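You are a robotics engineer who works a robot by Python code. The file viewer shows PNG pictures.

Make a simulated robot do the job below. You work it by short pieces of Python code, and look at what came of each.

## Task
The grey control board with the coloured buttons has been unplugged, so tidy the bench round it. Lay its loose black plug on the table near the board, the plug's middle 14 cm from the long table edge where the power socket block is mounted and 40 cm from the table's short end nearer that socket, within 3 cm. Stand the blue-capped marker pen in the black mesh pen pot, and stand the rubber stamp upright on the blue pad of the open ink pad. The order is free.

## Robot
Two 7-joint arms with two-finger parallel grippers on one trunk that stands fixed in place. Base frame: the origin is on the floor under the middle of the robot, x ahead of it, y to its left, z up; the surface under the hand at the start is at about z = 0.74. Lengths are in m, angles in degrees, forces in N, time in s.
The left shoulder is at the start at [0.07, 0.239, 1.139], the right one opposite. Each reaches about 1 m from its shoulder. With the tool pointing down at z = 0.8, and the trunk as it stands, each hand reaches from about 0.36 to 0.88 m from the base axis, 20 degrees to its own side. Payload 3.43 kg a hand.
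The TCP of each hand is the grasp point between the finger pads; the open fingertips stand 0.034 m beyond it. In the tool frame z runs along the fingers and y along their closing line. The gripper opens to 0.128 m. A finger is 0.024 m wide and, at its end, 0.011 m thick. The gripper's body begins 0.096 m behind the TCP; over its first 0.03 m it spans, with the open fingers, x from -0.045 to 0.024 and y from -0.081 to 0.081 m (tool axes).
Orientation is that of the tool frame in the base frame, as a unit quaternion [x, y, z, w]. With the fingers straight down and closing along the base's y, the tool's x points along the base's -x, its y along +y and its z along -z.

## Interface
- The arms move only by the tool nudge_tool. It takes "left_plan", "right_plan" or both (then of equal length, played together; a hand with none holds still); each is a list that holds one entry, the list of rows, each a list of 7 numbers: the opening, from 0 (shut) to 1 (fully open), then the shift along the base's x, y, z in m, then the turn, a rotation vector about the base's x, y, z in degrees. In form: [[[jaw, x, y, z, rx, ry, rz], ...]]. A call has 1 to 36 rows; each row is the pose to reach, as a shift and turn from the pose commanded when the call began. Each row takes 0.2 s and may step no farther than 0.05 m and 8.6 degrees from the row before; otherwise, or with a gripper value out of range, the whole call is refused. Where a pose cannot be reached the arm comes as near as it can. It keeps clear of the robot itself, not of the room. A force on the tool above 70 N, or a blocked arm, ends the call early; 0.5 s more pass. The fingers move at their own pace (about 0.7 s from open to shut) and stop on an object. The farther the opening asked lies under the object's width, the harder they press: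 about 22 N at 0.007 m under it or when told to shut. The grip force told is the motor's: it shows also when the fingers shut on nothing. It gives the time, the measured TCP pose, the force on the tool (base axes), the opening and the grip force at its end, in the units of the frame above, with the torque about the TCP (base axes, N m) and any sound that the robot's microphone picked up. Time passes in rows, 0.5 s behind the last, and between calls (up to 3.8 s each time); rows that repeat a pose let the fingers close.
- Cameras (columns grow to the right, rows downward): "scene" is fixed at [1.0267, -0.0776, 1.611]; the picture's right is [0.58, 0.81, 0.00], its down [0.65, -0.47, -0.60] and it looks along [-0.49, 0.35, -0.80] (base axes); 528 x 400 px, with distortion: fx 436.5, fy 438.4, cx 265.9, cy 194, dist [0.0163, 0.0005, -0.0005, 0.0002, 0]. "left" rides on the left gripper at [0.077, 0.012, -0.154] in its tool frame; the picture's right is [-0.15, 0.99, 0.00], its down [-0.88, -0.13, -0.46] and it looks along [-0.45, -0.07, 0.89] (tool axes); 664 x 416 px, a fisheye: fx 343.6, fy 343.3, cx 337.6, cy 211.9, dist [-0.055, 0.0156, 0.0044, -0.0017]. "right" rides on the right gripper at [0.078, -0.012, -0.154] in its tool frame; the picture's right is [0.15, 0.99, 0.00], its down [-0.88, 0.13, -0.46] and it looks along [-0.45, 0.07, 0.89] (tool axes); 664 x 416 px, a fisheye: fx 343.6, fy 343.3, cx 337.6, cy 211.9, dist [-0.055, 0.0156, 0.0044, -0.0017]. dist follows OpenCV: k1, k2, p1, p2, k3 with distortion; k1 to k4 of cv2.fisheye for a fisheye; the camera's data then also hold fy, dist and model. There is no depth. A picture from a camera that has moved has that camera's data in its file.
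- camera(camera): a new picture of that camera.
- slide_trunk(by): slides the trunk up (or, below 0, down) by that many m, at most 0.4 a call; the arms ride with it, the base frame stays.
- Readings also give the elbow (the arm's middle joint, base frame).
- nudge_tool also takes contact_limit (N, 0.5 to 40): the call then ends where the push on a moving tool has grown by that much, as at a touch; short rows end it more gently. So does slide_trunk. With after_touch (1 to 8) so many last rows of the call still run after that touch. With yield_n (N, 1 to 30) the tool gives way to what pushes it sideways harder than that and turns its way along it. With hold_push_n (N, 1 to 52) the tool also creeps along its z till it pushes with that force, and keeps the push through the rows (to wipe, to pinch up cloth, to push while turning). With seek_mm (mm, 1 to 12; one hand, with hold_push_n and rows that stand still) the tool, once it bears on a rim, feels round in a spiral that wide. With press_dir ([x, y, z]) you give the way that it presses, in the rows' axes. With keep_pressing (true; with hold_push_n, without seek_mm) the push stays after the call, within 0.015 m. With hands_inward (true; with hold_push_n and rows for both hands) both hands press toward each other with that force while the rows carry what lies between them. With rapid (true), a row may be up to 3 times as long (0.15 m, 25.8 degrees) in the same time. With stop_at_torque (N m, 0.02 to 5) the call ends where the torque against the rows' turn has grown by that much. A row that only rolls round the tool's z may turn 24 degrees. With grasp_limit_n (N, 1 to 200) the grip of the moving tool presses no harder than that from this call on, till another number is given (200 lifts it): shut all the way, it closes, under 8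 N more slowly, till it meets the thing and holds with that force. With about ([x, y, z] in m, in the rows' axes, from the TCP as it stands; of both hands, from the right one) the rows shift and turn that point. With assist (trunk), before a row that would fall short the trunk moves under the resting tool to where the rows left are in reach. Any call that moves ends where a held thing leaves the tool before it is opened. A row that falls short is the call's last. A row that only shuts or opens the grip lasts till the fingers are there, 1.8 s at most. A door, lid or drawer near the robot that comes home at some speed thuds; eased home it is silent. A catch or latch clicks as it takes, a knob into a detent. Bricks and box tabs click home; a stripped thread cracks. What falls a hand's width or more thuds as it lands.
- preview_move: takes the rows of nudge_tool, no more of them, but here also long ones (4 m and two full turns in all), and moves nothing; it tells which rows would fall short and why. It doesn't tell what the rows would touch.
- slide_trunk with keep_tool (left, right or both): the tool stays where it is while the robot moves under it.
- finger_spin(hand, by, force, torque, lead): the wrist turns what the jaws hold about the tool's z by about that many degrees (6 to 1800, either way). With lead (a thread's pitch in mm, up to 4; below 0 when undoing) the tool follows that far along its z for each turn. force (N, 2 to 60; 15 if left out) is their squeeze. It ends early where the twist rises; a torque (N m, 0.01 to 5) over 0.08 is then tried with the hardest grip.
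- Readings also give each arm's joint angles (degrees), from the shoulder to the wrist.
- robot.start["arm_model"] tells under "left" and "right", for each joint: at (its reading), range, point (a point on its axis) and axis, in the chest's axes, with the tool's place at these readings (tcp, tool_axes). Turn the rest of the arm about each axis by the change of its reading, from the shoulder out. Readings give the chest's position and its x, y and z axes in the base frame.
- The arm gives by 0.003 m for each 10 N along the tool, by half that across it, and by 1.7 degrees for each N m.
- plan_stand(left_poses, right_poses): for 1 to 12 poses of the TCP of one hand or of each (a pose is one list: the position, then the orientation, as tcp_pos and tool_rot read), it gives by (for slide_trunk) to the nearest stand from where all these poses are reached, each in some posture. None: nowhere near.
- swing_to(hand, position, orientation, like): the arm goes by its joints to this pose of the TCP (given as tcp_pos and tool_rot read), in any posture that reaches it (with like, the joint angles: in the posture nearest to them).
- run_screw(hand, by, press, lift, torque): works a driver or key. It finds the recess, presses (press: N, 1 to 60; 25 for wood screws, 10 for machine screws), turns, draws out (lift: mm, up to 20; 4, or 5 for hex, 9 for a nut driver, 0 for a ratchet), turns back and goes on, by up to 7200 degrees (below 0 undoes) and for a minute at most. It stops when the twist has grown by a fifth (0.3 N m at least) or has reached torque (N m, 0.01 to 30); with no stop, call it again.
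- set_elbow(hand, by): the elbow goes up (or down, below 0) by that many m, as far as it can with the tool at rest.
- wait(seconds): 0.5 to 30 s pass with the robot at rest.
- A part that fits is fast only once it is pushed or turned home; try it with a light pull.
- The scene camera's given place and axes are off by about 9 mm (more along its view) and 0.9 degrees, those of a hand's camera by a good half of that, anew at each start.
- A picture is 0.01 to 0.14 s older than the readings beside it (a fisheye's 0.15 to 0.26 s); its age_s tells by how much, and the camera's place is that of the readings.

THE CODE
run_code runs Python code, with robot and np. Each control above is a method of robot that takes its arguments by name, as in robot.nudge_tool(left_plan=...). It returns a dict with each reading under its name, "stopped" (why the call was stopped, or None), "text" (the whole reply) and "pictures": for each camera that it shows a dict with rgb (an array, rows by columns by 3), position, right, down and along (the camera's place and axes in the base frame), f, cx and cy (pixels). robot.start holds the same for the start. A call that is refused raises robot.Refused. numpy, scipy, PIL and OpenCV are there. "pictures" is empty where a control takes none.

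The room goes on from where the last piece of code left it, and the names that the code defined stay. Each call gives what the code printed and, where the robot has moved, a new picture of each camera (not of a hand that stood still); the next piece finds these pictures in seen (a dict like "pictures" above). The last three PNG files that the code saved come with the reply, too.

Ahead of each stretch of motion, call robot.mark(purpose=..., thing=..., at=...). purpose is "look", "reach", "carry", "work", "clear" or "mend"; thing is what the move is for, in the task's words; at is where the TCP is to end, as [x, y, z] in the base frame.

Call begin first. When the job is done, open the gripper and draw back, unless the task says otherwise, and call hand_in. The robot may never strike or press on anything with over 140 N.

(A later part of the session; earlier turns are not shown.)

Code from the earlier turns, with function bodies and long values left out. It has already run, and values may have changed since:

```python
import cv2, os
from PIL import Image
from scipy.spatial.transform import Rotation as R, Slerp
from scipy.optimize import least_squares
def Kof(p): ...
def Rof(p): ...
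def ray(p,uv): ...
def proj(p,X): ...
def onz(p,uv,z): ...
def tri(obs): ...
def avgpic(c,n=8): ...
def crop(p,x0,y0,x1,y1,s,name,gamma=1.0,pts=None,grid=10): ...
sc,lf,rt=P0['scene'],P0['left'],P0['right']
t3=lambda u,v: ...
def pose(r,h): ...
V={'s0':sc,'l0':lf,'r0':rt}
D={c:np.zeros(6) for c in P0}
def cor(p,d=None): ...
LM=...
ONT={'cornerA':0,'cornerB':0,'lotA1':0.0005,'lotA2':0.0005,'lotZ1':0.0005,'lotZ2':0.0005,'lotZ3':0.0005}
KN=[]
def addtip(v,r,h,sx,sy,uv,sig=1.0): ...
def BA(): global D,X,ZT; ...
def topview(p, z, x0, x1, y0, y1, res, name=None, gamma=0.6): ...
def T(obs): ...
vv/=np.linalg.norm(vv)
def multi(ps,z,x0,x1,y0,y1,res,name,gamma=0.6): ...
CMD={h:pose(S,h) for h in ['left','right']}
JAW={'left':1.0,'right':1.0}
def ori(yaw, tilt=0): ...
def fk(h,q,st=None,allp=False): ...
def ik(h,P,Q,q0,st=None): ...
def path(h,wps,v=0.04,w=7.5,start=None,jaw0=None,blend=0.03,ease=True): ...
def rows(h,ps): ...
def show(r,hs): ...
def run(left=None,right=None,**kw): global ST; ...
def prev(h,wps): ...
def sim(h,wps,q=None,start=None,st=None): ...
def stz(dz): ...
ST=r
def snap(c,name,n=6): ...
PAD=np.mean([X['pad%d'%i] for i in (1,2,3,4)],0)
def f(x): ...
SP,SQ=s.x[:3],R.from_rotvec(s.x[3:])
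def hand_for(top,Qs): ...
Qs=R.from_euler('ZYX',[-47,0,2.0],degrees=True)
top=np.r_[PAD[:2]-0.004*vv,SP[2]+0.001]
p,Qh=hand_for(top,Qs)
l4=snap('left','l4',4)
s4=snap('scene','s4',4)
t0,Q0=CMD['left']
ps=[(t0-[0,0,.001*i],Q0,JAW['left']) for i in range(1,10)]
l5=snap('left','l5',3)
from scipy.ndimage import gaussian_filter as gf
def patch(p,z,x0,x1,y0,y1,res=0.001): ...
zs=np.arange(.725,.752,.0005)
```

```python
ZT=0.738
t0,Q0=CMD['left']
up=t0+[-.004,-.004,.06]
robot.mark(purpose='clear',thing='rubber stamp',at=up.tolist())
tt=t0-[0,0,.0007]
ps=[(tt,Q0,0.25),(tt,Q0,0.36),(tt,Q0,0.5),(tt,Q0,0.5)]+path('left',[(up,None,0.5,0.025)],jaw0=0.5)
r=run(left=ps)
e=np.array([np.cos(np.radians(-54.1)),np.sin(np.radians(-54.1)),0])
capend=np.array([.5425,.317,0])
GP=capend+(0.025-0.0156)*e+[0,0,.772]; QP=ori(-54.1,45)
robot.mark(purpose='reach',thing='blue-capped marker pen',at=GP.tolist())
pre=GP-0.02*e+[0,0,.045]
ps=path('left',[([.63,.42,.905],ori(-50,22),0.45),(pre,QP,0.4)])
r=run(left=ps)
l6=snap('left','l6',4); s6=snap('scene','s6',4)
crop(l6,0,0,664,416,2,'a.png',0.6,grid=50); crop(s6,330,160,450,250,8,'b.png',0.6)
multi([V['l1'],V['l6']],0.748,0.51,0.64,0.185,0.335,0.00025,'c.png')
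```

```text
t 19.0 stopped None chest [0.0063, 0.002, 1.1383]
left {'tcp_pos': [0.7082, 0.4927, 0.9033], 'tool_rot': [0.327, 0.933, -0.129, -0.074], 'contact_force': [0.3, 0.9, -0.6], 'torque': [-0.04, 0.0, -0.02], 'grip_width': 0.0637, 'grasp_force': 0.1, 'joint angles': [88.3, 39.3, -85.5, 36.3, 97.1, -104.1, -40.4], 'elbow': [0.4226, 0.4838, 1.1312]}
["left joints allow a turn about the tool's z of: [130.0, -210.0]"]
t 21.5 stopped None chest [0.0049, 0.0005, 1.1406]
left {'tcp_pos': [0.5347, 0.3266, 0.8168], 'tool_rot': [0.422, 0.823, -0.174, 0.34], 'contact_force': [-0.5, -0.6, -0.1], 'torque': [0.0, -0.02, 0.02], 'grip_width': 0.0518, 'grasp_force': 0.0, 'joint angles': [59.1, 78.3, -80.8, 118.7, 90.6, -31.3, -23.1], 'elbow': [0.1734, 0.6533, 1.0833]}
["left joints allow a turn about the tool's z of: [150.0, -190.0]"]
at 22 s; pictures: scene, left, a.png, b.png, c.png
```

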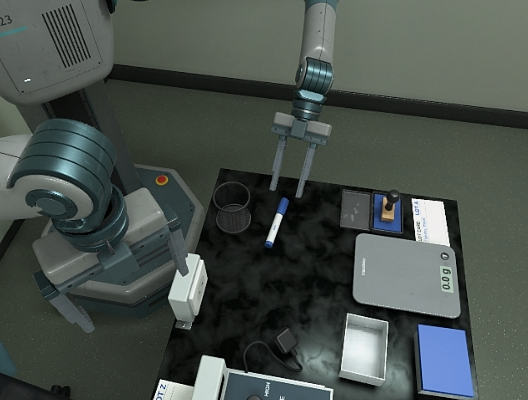

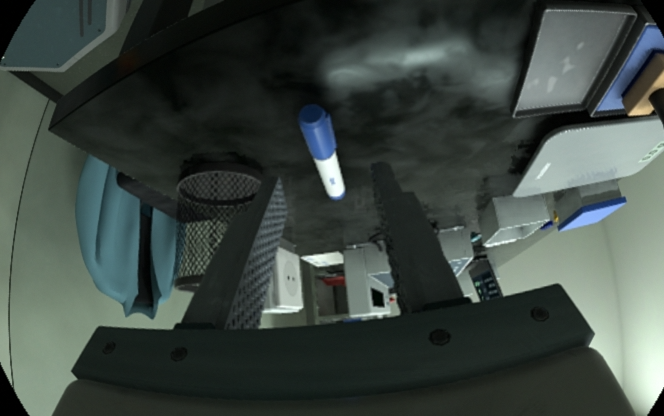

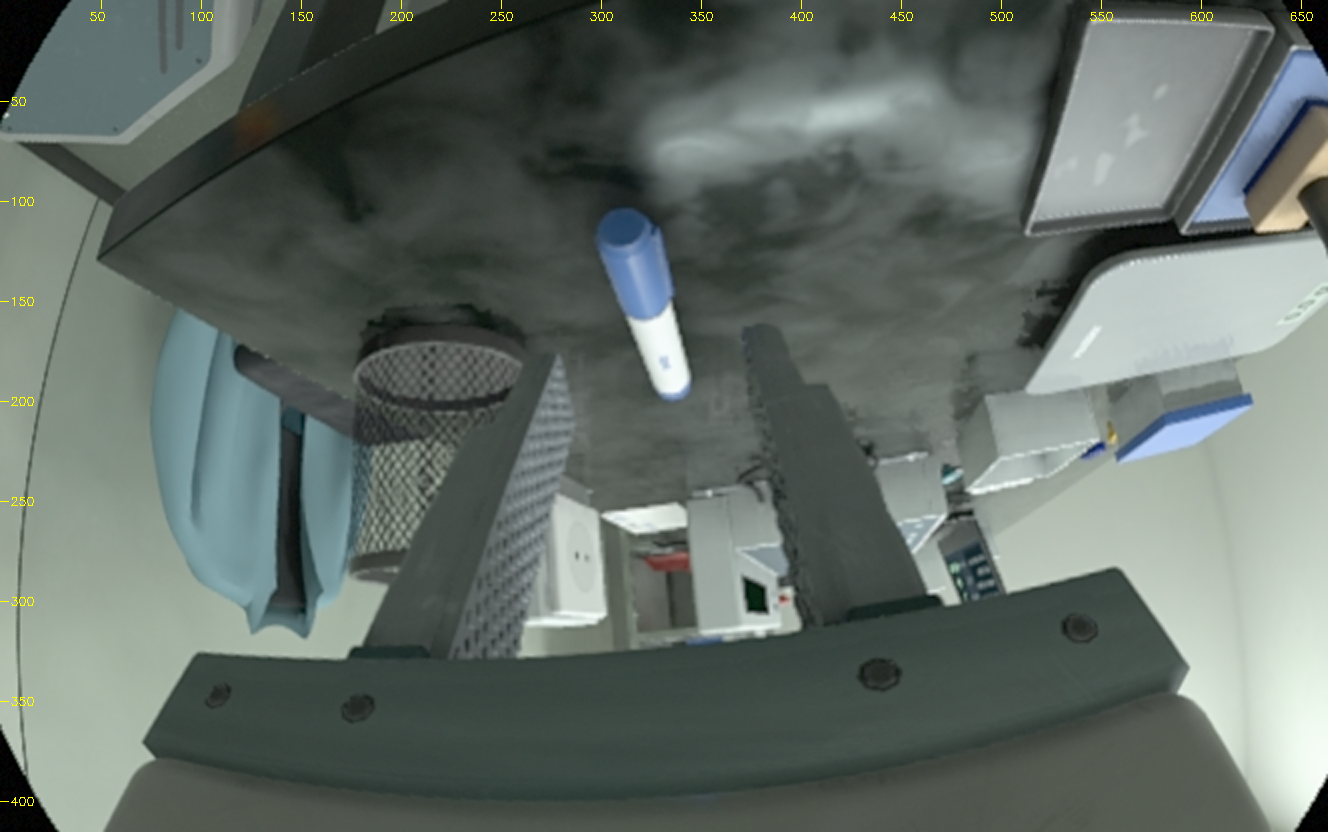

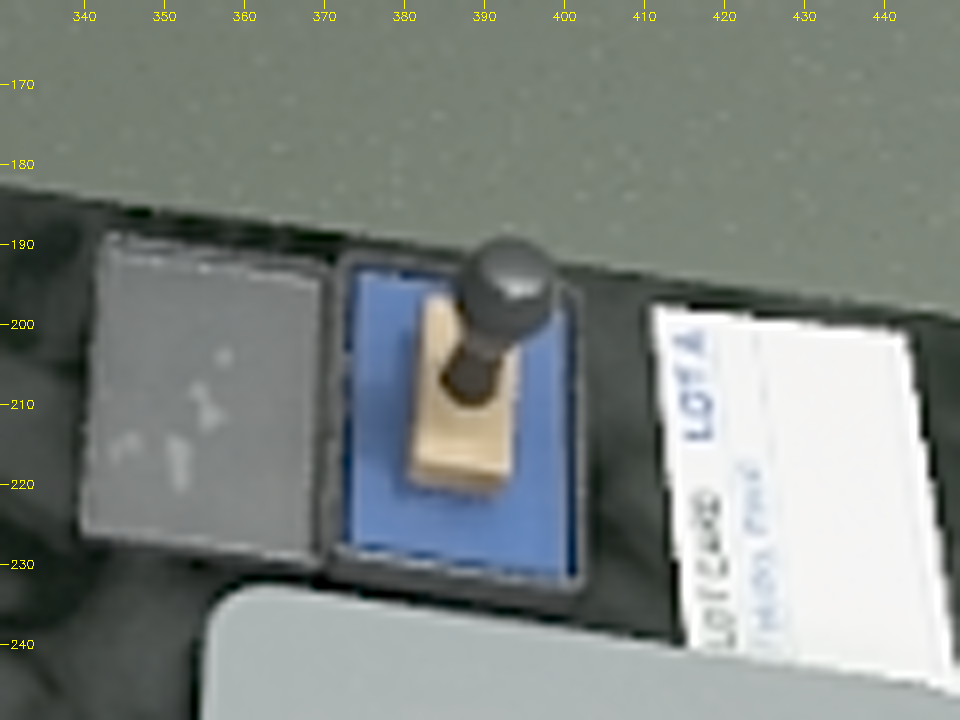

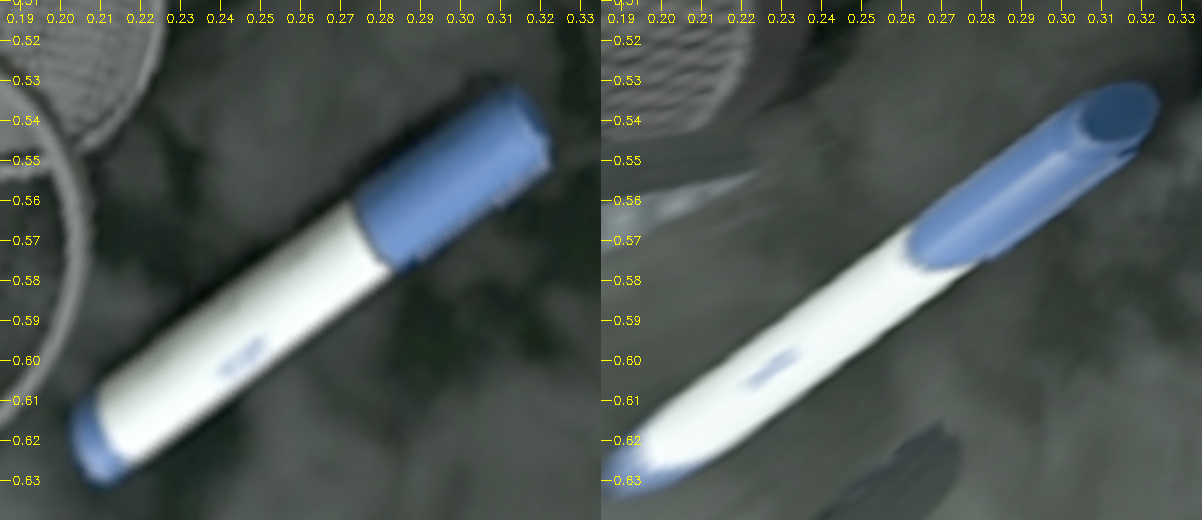

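```python
S6=ST
t,Q=pose(ST,'left'); w=ST['left_grip_width']/2+.0007
tp=t+Q.apply([[sx*.012,sy*w,.034] for sx in(-1,1) for sy in(-1,1)])
crop(s6,255,150,325,255,10,'a.png',0.6,proj(cor(s6),tp))
crop(l6,260,90,400,220,8,'b.png',0.6,proj(cor(l6),tp))
print(proj(cor(l6),[X['cornerA'],X['spot'],X['logo']]),[(48,128.7),(579.7,44.5),(542.5,170)])
print(proj(cor(l4),[X[k] for k in ['cornerA','spot','pad1','pad2','lotA1','lotA2','cornerB']]))
crop(l4,50,50,600,280,3,'c.png',0.6,proj(cor(l4),[X[k] for k in ['cornerA','spot','pad1','pad2','lotA1','lotA2','cornerB']]),grid=20)
```

```text
[[ 48.1473 126.7957]
 [584.5742  41.3611]
 [545.9085 168.3905]] [(48, 128.7), (579.7, 44.5), (542.5, 170)]
[[ 64.7437 104.1434]
 [282.1961 131.4926]
 [319.5575  93.9597]
 [404.758   96.6117]
 [448.8835  81.5462]
 [548.852   90.0313]
 [585.3964  86.6645]]
at 22 s; pictures: a.png, b.png, c.png
```

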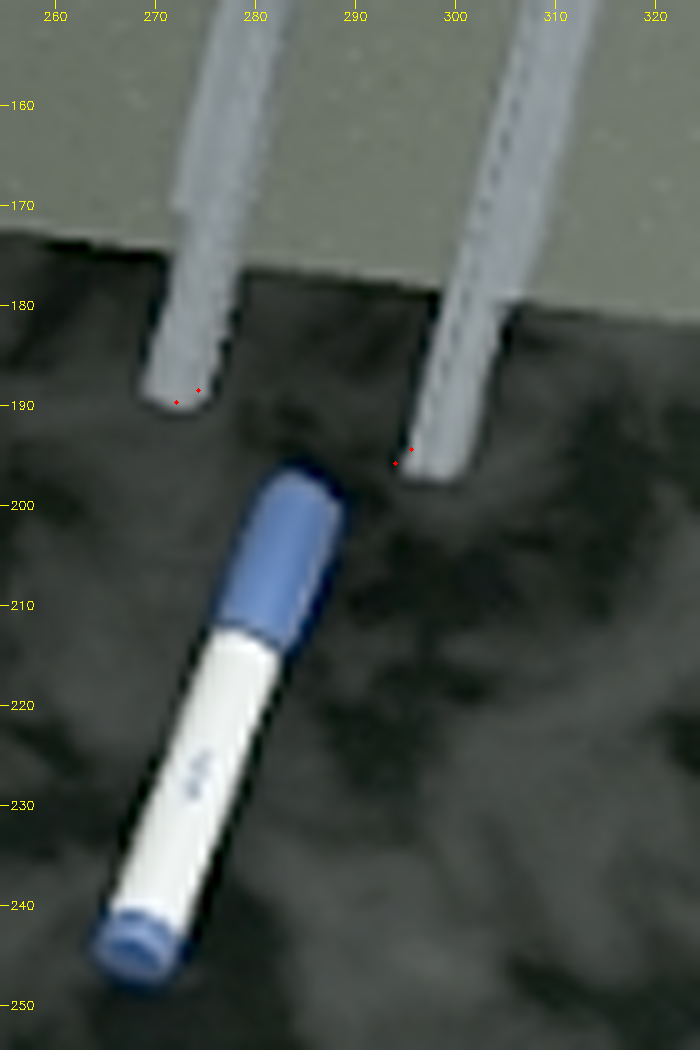

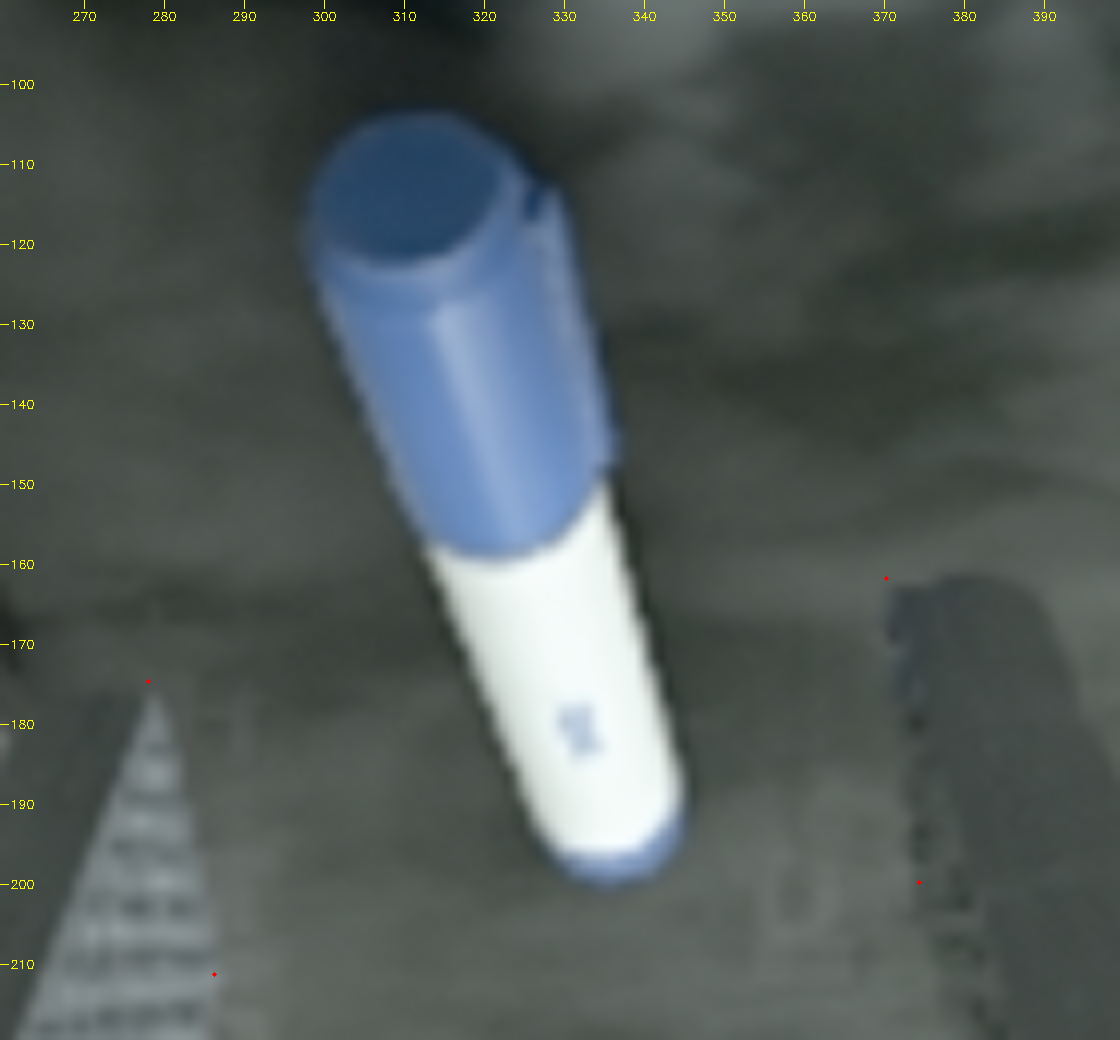

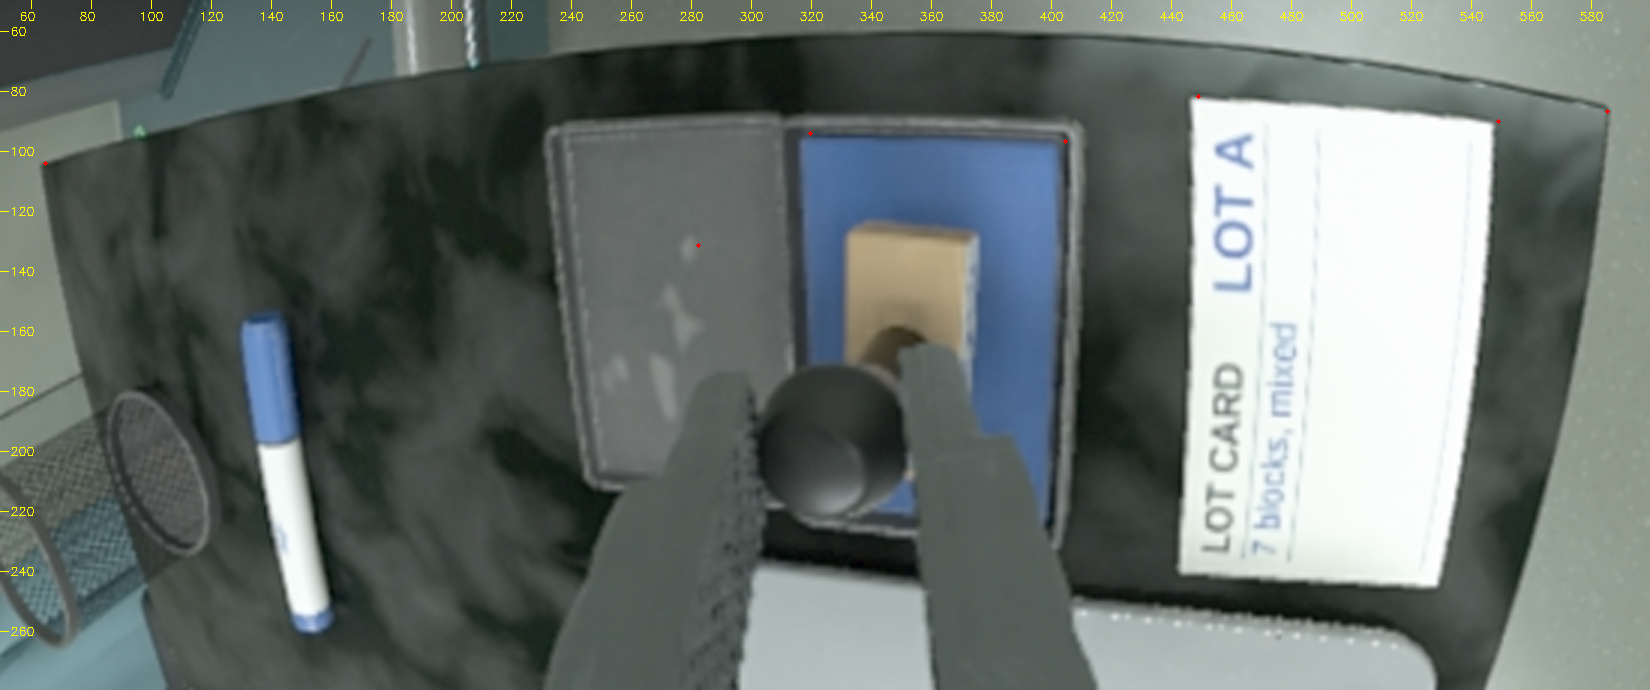

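```python
LM['cornerA']['l6']=(48,128.7); LM['spot']['l6']=(579.7,44.5); LM['logo']['l6']=(542.5,170)
LM['cornerA']['l4']=(64,104.5); LM['spot']['l4']=(279,132.5); LM['pad1']['l4']=(316.2,95.2); LM['pad2']['l4']=(402.6,97.3); LM['lotA1']['l4']=(446.6,82.3); LM['lotA2']['l4']=(547.6,90.7); LM['cornerB']['l4']=(585.8,86.3)
LM['capend']={'l6':(310.5,113),'l4':(137.3,155.5),'l0':(223.2,129.5)}
LM['plogo']={'l6':(331.8,180.7),'s0':(274.2,226.8),'l0':(192.8,167.5),'l1':(367.3,270)}
addtip('s6',S6,'left',-1,1,(294.6,196.8));addtip('s6',S6,'left',1,-1,(275.3,189.3))
for i,k in enumerate(KN): pass
E={}
def BA2():
    global D,X,ZT,E
    names=list(LM); cs=['scene','left','right']; hv=sorted({v for n in names for v in LM[n] if v[0]!='s'})
    x0=np.r_[np.concatenate([D[c] for c in cs]),0.738,0,0,0,np.zeros(6*len(hv)),np.concatenate([tri([(cor(V[v]),uv) for v,uv in LM[n].items()])[0] for n in names])]
    o=22+6*len(hv); used={v for n in names for v in LM[n]}|{k[0] for k in KN}
    def f(x,verbose=False):
        d={c:x[6*i:6*i+6] for i,c in enumerate(cs)}; zt=x[18]; ft=x[19:22]; Xs=x[o:].reshape(-1,3); ev=dict(zip(hv,x[22:o].reshape(-1,6)))
        C0={v:cor(V[v],d[V[v]['cam']]) for v in used}; C={v:(cor(C0[v],ev[v]) if v in ev else C0[v]) for v in used}
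        r=[d['scene']/np.r_[.005,.005,.008,[.009]*3],d['left']/np.r_[.003,.003,.005,[.006]*3],d['right']/np.r_[.003,.003,.005,[.006]*3],[(zt-.74)/.003],ft/0.0007]
        r+=[ev[v]/np.r_[[.001]*3,[.002]*3] for v in hv]
        for n,Xn in zip(names,Xs):
            es=[]
            for v,uv in LM[n].items():
                e=proj(C[v],Xn)-uv; r.append(e/0.5); es.append(np.abs(e).max().round(1))
            if n in ONT: r.append([(Xn[2]-zt-ONT[n])/0.0008])
            if verbose: print(n,Xn,np.array(es))
        for v,t,Q,sx,sy,w,uv,sig in KN:
            r.append((proj(C0[v],t+Q.apply([sx*(.012+ft[0]),sy*(w+ft[1]),.034+ft[2]]))-uv)/sig)
        return np.concatenate(r)
    s=least_squares(f,x0,loss='soft_l1',f_scale=2,x_scale=0.01,max_nfev=15); f(s.x,True)
    D={c:s.x[6*i:6*i+6] for i,c in enumerate(cs)}; X=dict(zip(names,s.x[o:].reshape(-1,3))); E=dict(zip(hv,s.x[22:o].reshape(-1,6)))
    print(D,s.x[18],s.x[19:22]); print(E)
BA2()
print('cap end by l6',onz(cor(l6),(310.5,113),X['capend'][2]),'logo',onz(cor(l6),(331.8,180.7),X['plogo'][2]))
multi([V['s0'],V['l0'],V['l1']],0.835,0.45,0.57,0.12,0.24,0.00022,'b.png')
```

```text
cornerA [0.3565 0.2441 0.7381] [0.5 0.2 0.1 0.4 0.2 0.1]
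cornerB [0.7809 0.6677 0.7377] [0.3 0.4 0.4 0.3]
lotA1 [0.7115 0.5804 0.7386] [0.2 0.8 0.9 0.4 0.1]
lotA2 [0.7639 0.6379 0.7388] [0.3 0.2 0.7 0.1]
lotZ1 [ 0.7309 -0.1237  0.7384] [0.3 0.3 0.4]
lotZ2 [ 0.7887 -0.0695  0.7386] [0.1 0.1]
lotZ3 [ 0.82   -0.2193  0.7385] [0.1 0.1]
pad1 [0.6538 0.5058 0.752 ] [0.1 0.2 0.2 0.2 0.2]
pad2 [0.6983 0.5501 0.7528] [0.3 0.1 0.4 0.4 0.2]
pad3 [0.77   0.4786 0.7524] [0.1 0.1 0.1]
pad4 [0.7249 0.4344 0.7521] [0.2 0.4 0.4]
spot [0.6499 0.4568 0.7421] [0.1 0.1 0.2 0.2 0.1 0.2]
tare [0.8708 0.5098 0.757 ] [0.  0.1 0.1]
logo [0.7864 0.3454 0.7568] [0.  0.1 0.2 0.1]
knob [0.4245 0.2511 0.8052] [0.2 0.1]
sock1 [ 0.6493 -0.0424  0.849 ] [0.4 0.3 0.3]
sock2 [ 0.6753 -0.0178  0.8481] [0.3 0.2 0.3]
sock3 [0.6047 0.0524 0.8479] [0.3 0.3 0.4]
sock4 [0.5784 0.0274 0.8478] [0. 0.]
fl1 [ 0.6615 -0.0545  0.7441] [0.1 0.1]
fl2 [ 0.6844 -0.031   0.7441] [0. 0.]
brd1 [ 0.779  -0.0421  0.8628] [0.3 0.3 0.2]
brdf [ 0.7713 -0.0244  0.74  ] [0.4 0.3]
box1 [0.8492 0.2371 0.7824] [0. 0.]
box2 [0.9092 0.2898 0.784 ] [0.1 0.1]
capend [0.5386 0.3167 0.7486] [0.1 0.3 0.9]
plogo [0.5926 0.2461 0.7569] [0.1 0.1 0.2 0.3]
{'scene': array([-0.0101, -0.0053, -0.0038, -0.0056,  0.0025, -0.0026]), 'left': array([ 0.0042, -0.0015,  0.0027, -0.    ,  0.0099, -0.0039]), 'right': array([ 0.0055,  0.0021, -0.0028, -0.0116,  0.0043,  0.0089])} 0.7380381535348006 [-0.0001  0.0009 -0.0002]
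{'l0': array([-0.0002,  0.0004, -0.0002, -0.0003, -0.0001,  0.0014]), 'l1': array([ 0.0001,  0.0004,  0.0007, -0.0004,  0.0001, -0.0003]), 'l2': array([-0.0003, -0.0006, -0.0003,  0.0006, -0.0003, -0.    ]), 'l3': array([-0.0015,  0.0006, -0.0002, -0.0005, -0.0012, -0.0011]), 'l4': array([-0.    , -0.0008,  0.0012,  0.0002,  0.    , -0.0005]), 'l6': array([ 0.0014,  0.0003, -0.0019,  0.0001,  0.0015, -0.0001]), 'r0': array([ 0.    ,  0.0004, -0.0001, -0.0011,  0.0002,  0.0002])}
cap end by l6 [0.5373 0.3158 0.7486] logo [0.5905 0.2459 0.7569]
at 22 s; pictures: b.png
```

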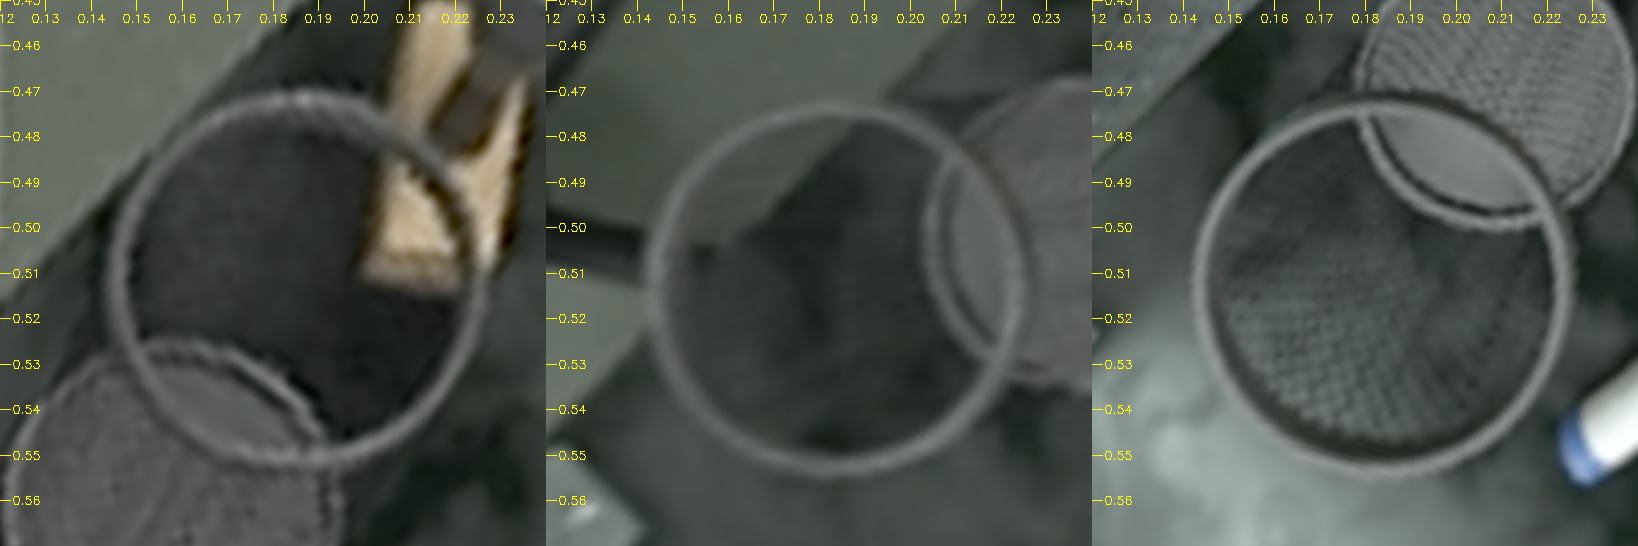

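```python
POT=np.array([.5125,.1845,0])
hd=-53.6; e=np.array([np.cos(np.radians(hd)),np.sin(np.radians(hd)),0])
capend=np.array([.5388,.3168,0])
GP=capend+(0.027-0.0156)*e+[0,0,.7718]; QP=ori(hd,45)
robot.mark(purpose='reach',thing='blue-capped marker pen',at=GP.tolist())
ps=path('left',[(GP+[0,0,.012],QP,0.34,0.02),(GP,QP,0.32,0.008)])
ps+=[(GP,QP,0.30),(GP,QP,0.2),(GP,QP,0.0),(GP,QP,0.0)]
r=run(left=ps)
l7=snap('left','l7',4); s7=snap('scene','s7',4)
crop(l7,260,120,400,270,7,'a.png',0.6); crop(s7,255,160,325,255,10,'b.png',0.6)
```

```text
t 24.4 stopped None chest [0.005, 0.0026, 1.1394]
left {'tcp_pos': [0.5446, 0.3058, 0.7724], 'tool_rot': [0.417, 0.824, -0.176, 0.34], 'contact_force': [-0.6, 0.1, 0.4], 'mean force': [0.07, 0.59, 1.24], 'torque': [-0.07, 0.01, 0.02], 'grip_width': 0.0189, 'grasp_force': 21.7, 'joint angles': [58.2, 73.9, -85.4, 116.1, 84.1, -26.9, -18.7], 'elbow': [0.1988, 0.6408, 1.0627]}
["left joints allow a turn about the tool's z of: [150.0, -190.0]"]
at 24 s; pictures: scene, left, a.png, b.png
```

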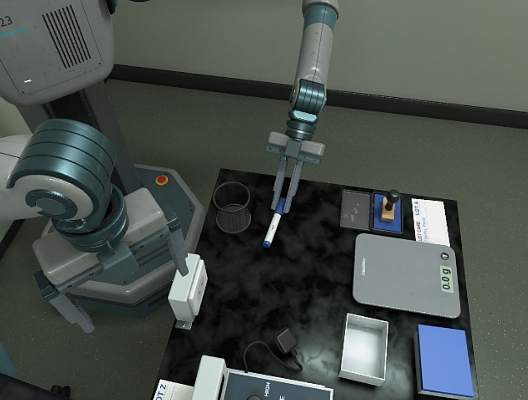

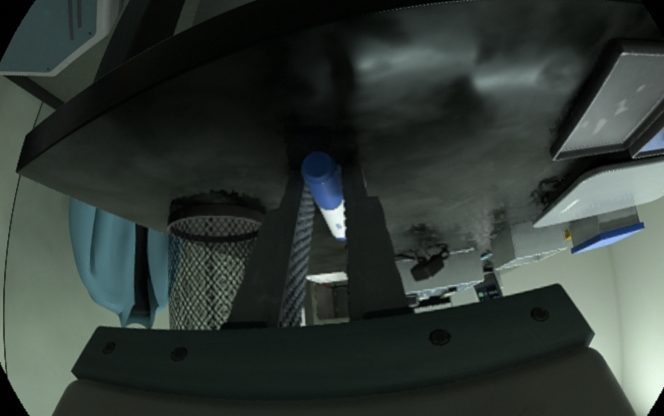

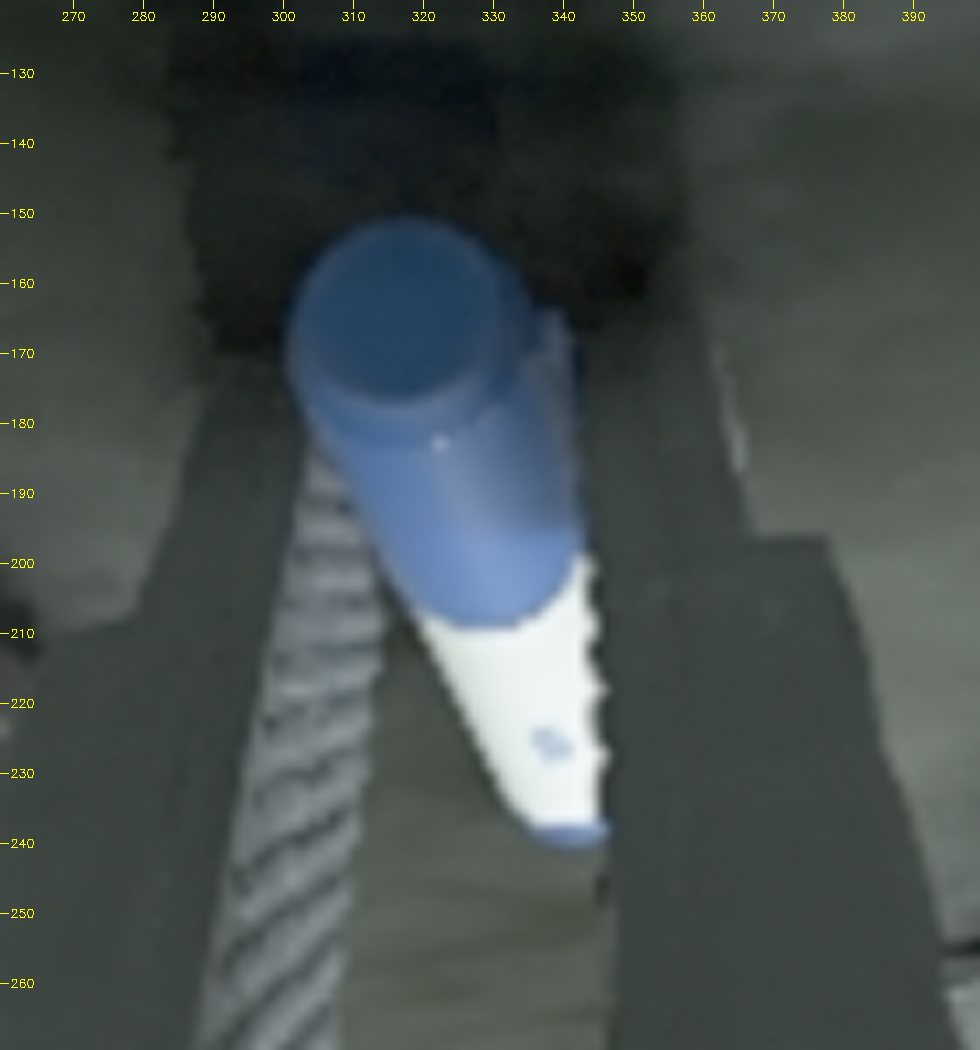

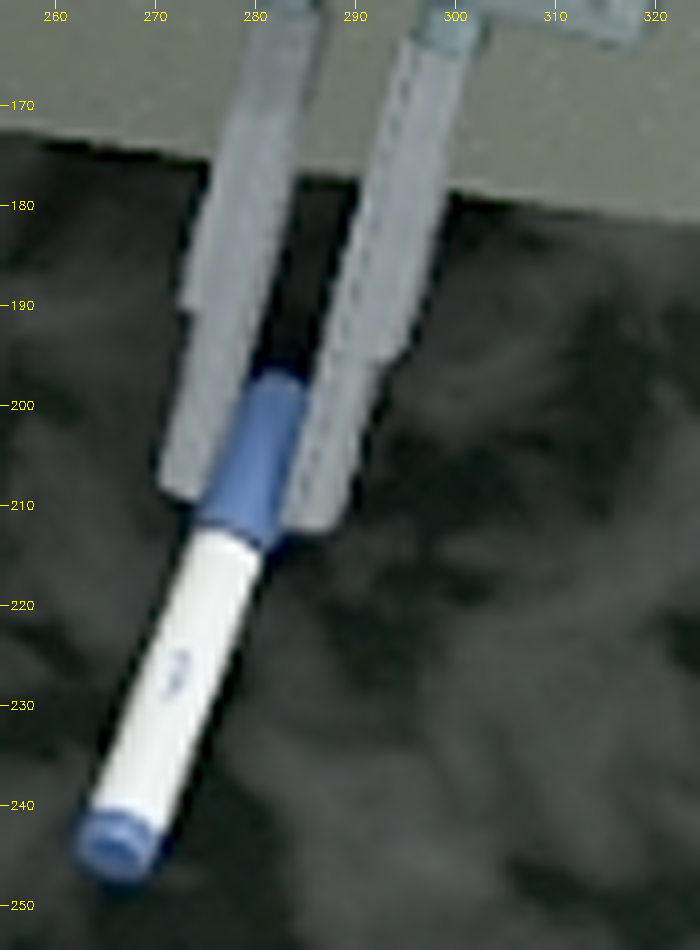

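```python
tipT=QP.inv().apply(0.1246*e+[0,0,-.024])
QF=ori(25,-45)
sl=Slerp([0,1],R.concatenate([QP,QF]))
def tw(tip,s): Q=sl(s); return (np.array(tip)-Q.apply(tipT),Q,None)
tip0=GP+QP.apply(tipT)
w=[(GP+[0,0,.035],QP,None,0.015),tw([.62,.21,.825],.25),tw([.605,.21,.85],.5),tw([.565,.20,.865],.75),tw(POT+[0,0,.86],1)]
for p,Q,*_ in w: print(p,Q.apply(tipT)+p)
sim('left',[(x[0],x[1]) for x in w]); r=prev('left',[(x[0],x[1]) for x in w]+[(w[-1][0]-[0,0,.12],QF)])
if 'every row' in r['text']:
    robot.mark(purpose='carry',thing='blue-capped marker pen',at=(w[-1][0]-[0,0,.118]).tolist())
    r=run(left=path('left',w,v=0.03,w=7))
    l8=snap('left','l8',4); s8=snap('scene','s8',4)
    crop(l8,0,0,664,416,2,'a.png',0.6,grid=50); crop(s8,190,110,310,255,7,'b.png',0.6,proj(cor(s8),[POT+[0,0,.86],POT+[0,0,.996]]))
```

```text
[0.5456 0.3076 0.8068] [0.6195 0.2073 0.7828]
[0.5408 0.2848 0.89  ] [0.62  0.21  0.825]
[0.5436 0.257  0.9506] [0.605 0.21  0.85 ]
[0.5402 0.2236 0.9872] [0.565 0.2   0.865]
[0.5343 0.1946 0.9846] [0.5125 0.1845 0.86  ]
[0.546 0.308 0.807] [ 61.  75. -84. 118.  85. -30. -17.] err 0.0 elb [0.2  0.65 1.07] wr [0.45 0.44 0.97]
[0.541 0.285 0.89 ] [ 77.  68. -80. 121.  89. -64.  18.] err 0.0 elb [0.26 0.63 1.1 ] wr [0.49 0.38 1.1 ]
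[0.544 0.257 0.951] [ 88.  56. -81. 110. 104. -86.  40.] err 0.0 elb [0.34 0.58 1.13] wr [0.56 0.32 1.18]
[0.54  0.224 0.987] [ 92.  45. -85.  96. 120. -99.  60.] err 0.0 elb [0.4  0.52 1.16] wr [0.63 0.28 1.2 ]
[0.534 0.195 0.985] [  91.   39.  -89.   84.  134. -105.   77.] err 0.0 elb [0.43 0.48 1.14] wr [0.69 0.27 1.15]
every row is in reach
t 29.0 stopped None chest [0.005, 0.0009, 1.1381]
left {'tcp_pos': [0.5335, 0.1939, 0.9838], 'tool_rot': [-0.198, 0.902, -0.084, -0.373], 'contact_force': [-0.3, -0.4, -0.6], 'torque': [0.0, -0.03, 0.02], 'grip_width': 0.0189, 'grasp_force': 22.0, 'joint angles': [90.1, 39.2, -87.8, 85.5, 133.6, -104.6, 77.8], 'elbow': [0.4239, 0.4808, 1.1386]}
["left joints allow a turn about the tool's z of: [250.0, -120.0]"]
at 29 s; pictures: scene, left, a.png, b.png
```

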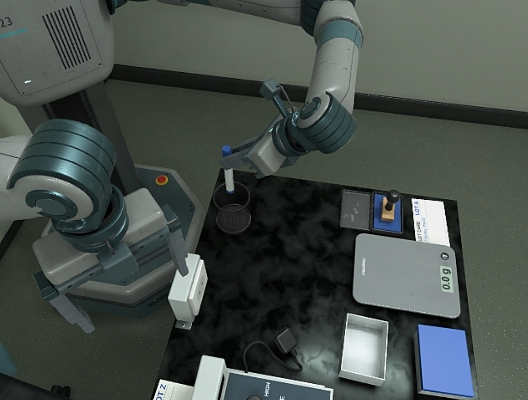

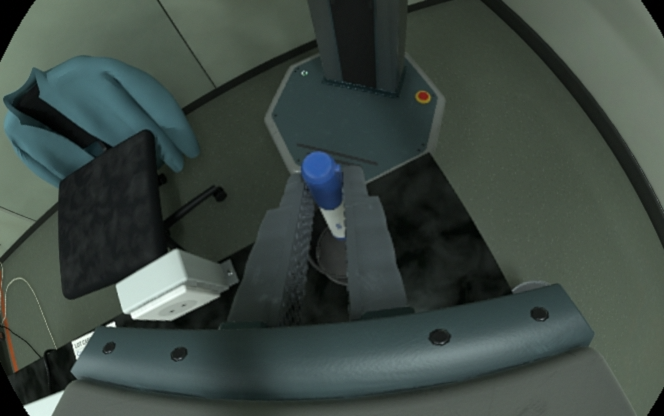

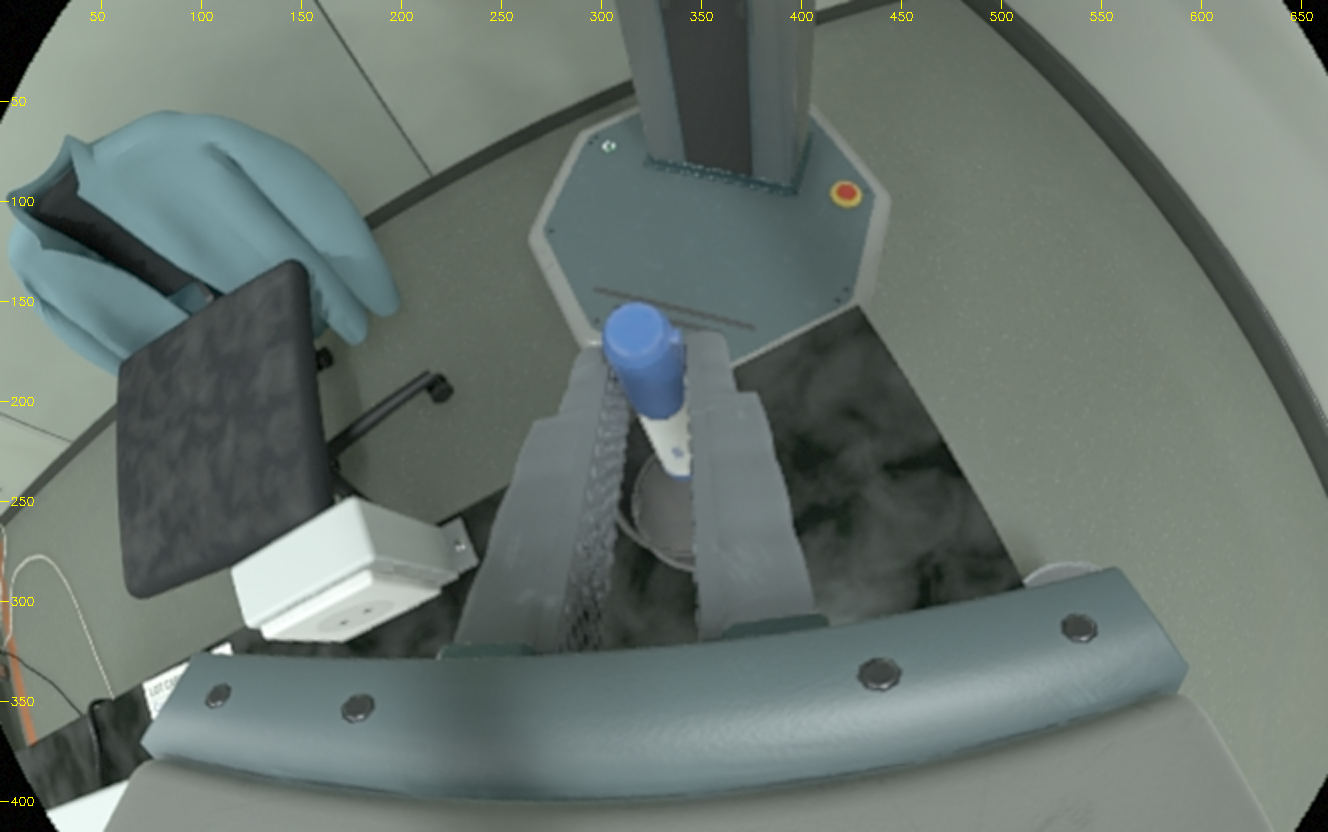

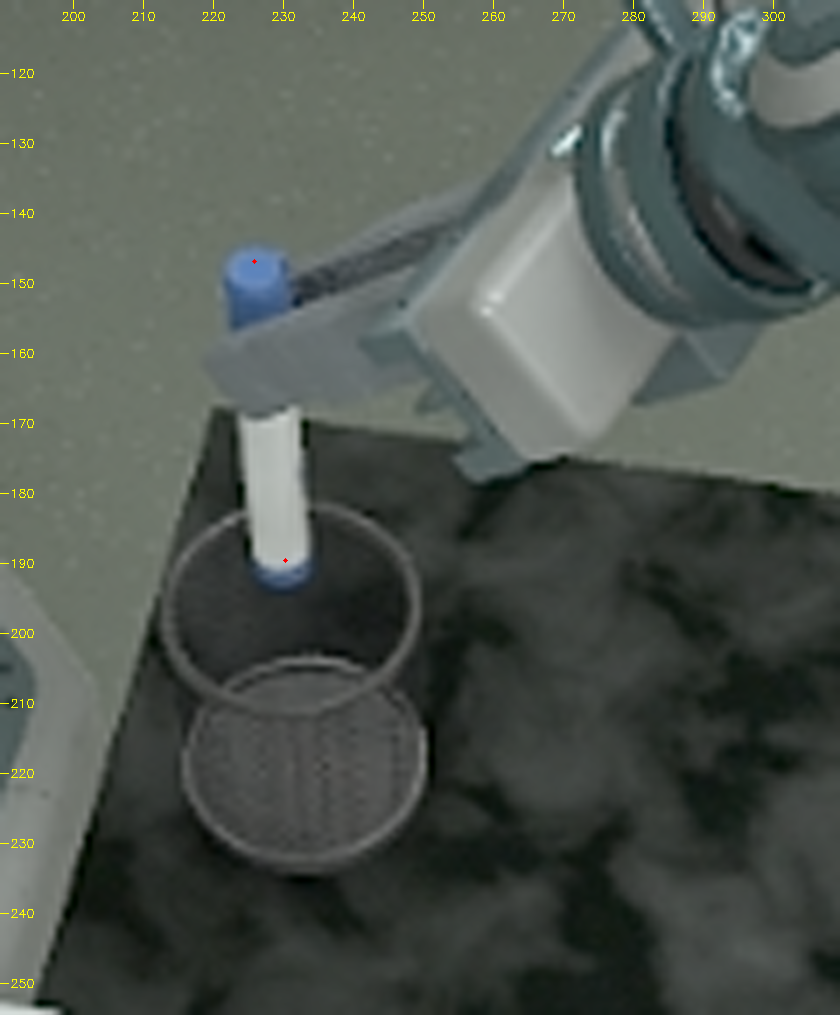

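```python
t0,Q0=CMD['left']
r=run(left=path('left',[(t0-[0,0,.103],None,None,0.022)]))
t0,Q0=CMD['left']
r=run(left=[(t0-[0,0,.002*i],Q0,0.0) for i in range(1,13)],contact_limit=2.5)
l9=snap('left','l9',3); s9=snap('scene','s9',4)
print('tip',pose(r,'left')[0]+pose(r,'left')[1].apply(tipT))
crop(l9,240,110,440,320,4,'a.png',0.6,grid=50); crop(s9,190,140,310,255,7,'b.png',0.6)
```

```text
t 31.1 stopped None chest [0.0055, -0.0003, 1.1379]
left {'tcp_pos': [0.5329, 0.1942, 0.8801], 'tool_rot': [-0.198, 0.902, -0.085, -0.374], 'contact_force': [0.3, -0.7, 0.2], 'torque': [0.01, 0.0, -0.03], 'grip_width': 0.0189, 'grasp_force': 21.8, 'joint angles': [82.4, 38.6, -91.0, 83.8, 127.0, -98.7, 71.2], 'elbow': [0.4201, 0.4818, 1.0914]}
["left joints allow a turn about the tool's z of: [250.0, -130.0]"]
t 33.3 stopped stopped in row 9 (left hand): the force on the tool changed by as much as was asked; the commanded pose now lies on the row's line, as far along as the tool got chest [0.0055, -0.0003, 1.1378]
left {'tcp_pos': [0.5321, 0.1943, 0.8691], 'tool_rot': [-0.198, 0.902, -0.084, -0.374], 'contact_force': [0.6, 0.0, 1.3], 'torque': [0.0, -0.05, 0.02], 'grip_width': 0.0189, 'grasp_force': 22.1, 'joint angles': [81.5, 38.5, -91.0, 83.6, 126.2, -98.2, 70.7], 'elbow': [0.425, 0.48, 1.0838]}
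["left joints allow a turn about the tool's z of: [250.0, -130.0]", "stopped in row 9 (left hand): the force on the tool changed by as much as was asked; the commanded pose now lies on the row's line, as far along as the tool got"]
tip [0.5103 0.1838 0.7445]
at 33 s; pictures: scene, left, a.png, b.png
```

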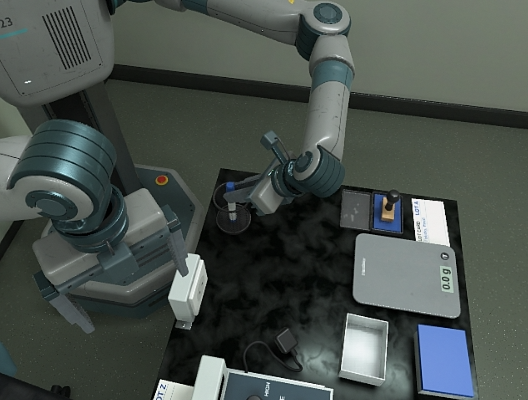

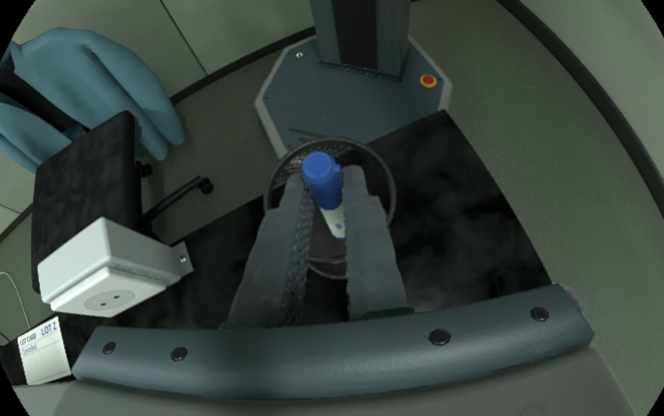

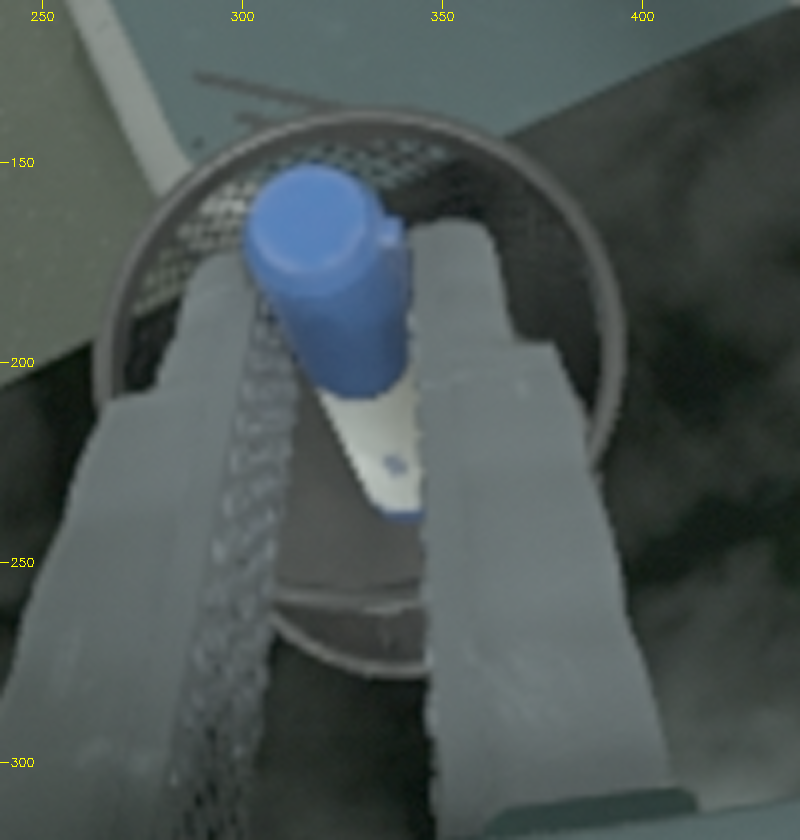

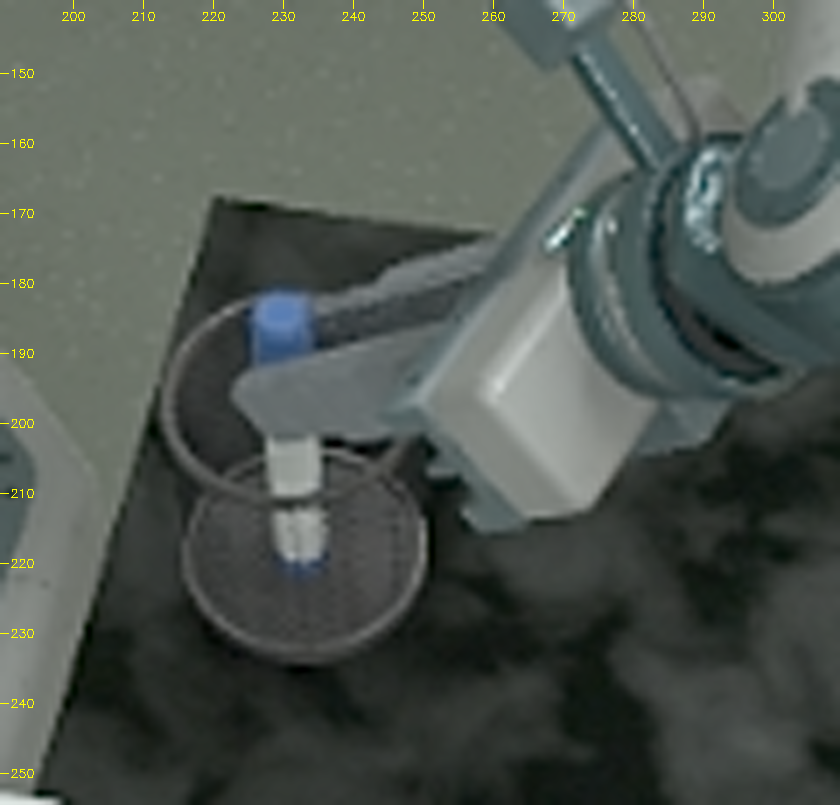

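```python
crop(l7,390,215,470,295,12,'a.png',0.45)
im=Image.open('a.png').rotate(180); im.save('b.png')
crop(sc,265,318,310,375,18,'c.png',0.5,grid=5)
print(T({'l7':(427.5,268.5),'s0':(285.5,340.3)}))
```

```text
(array([0.8189, 0.1075, 0.7688]), [array([ 0.4, -0.1]), array([-0.3, -0. ])])
at 33 s; pictures: a.png, b.png, c.png
```

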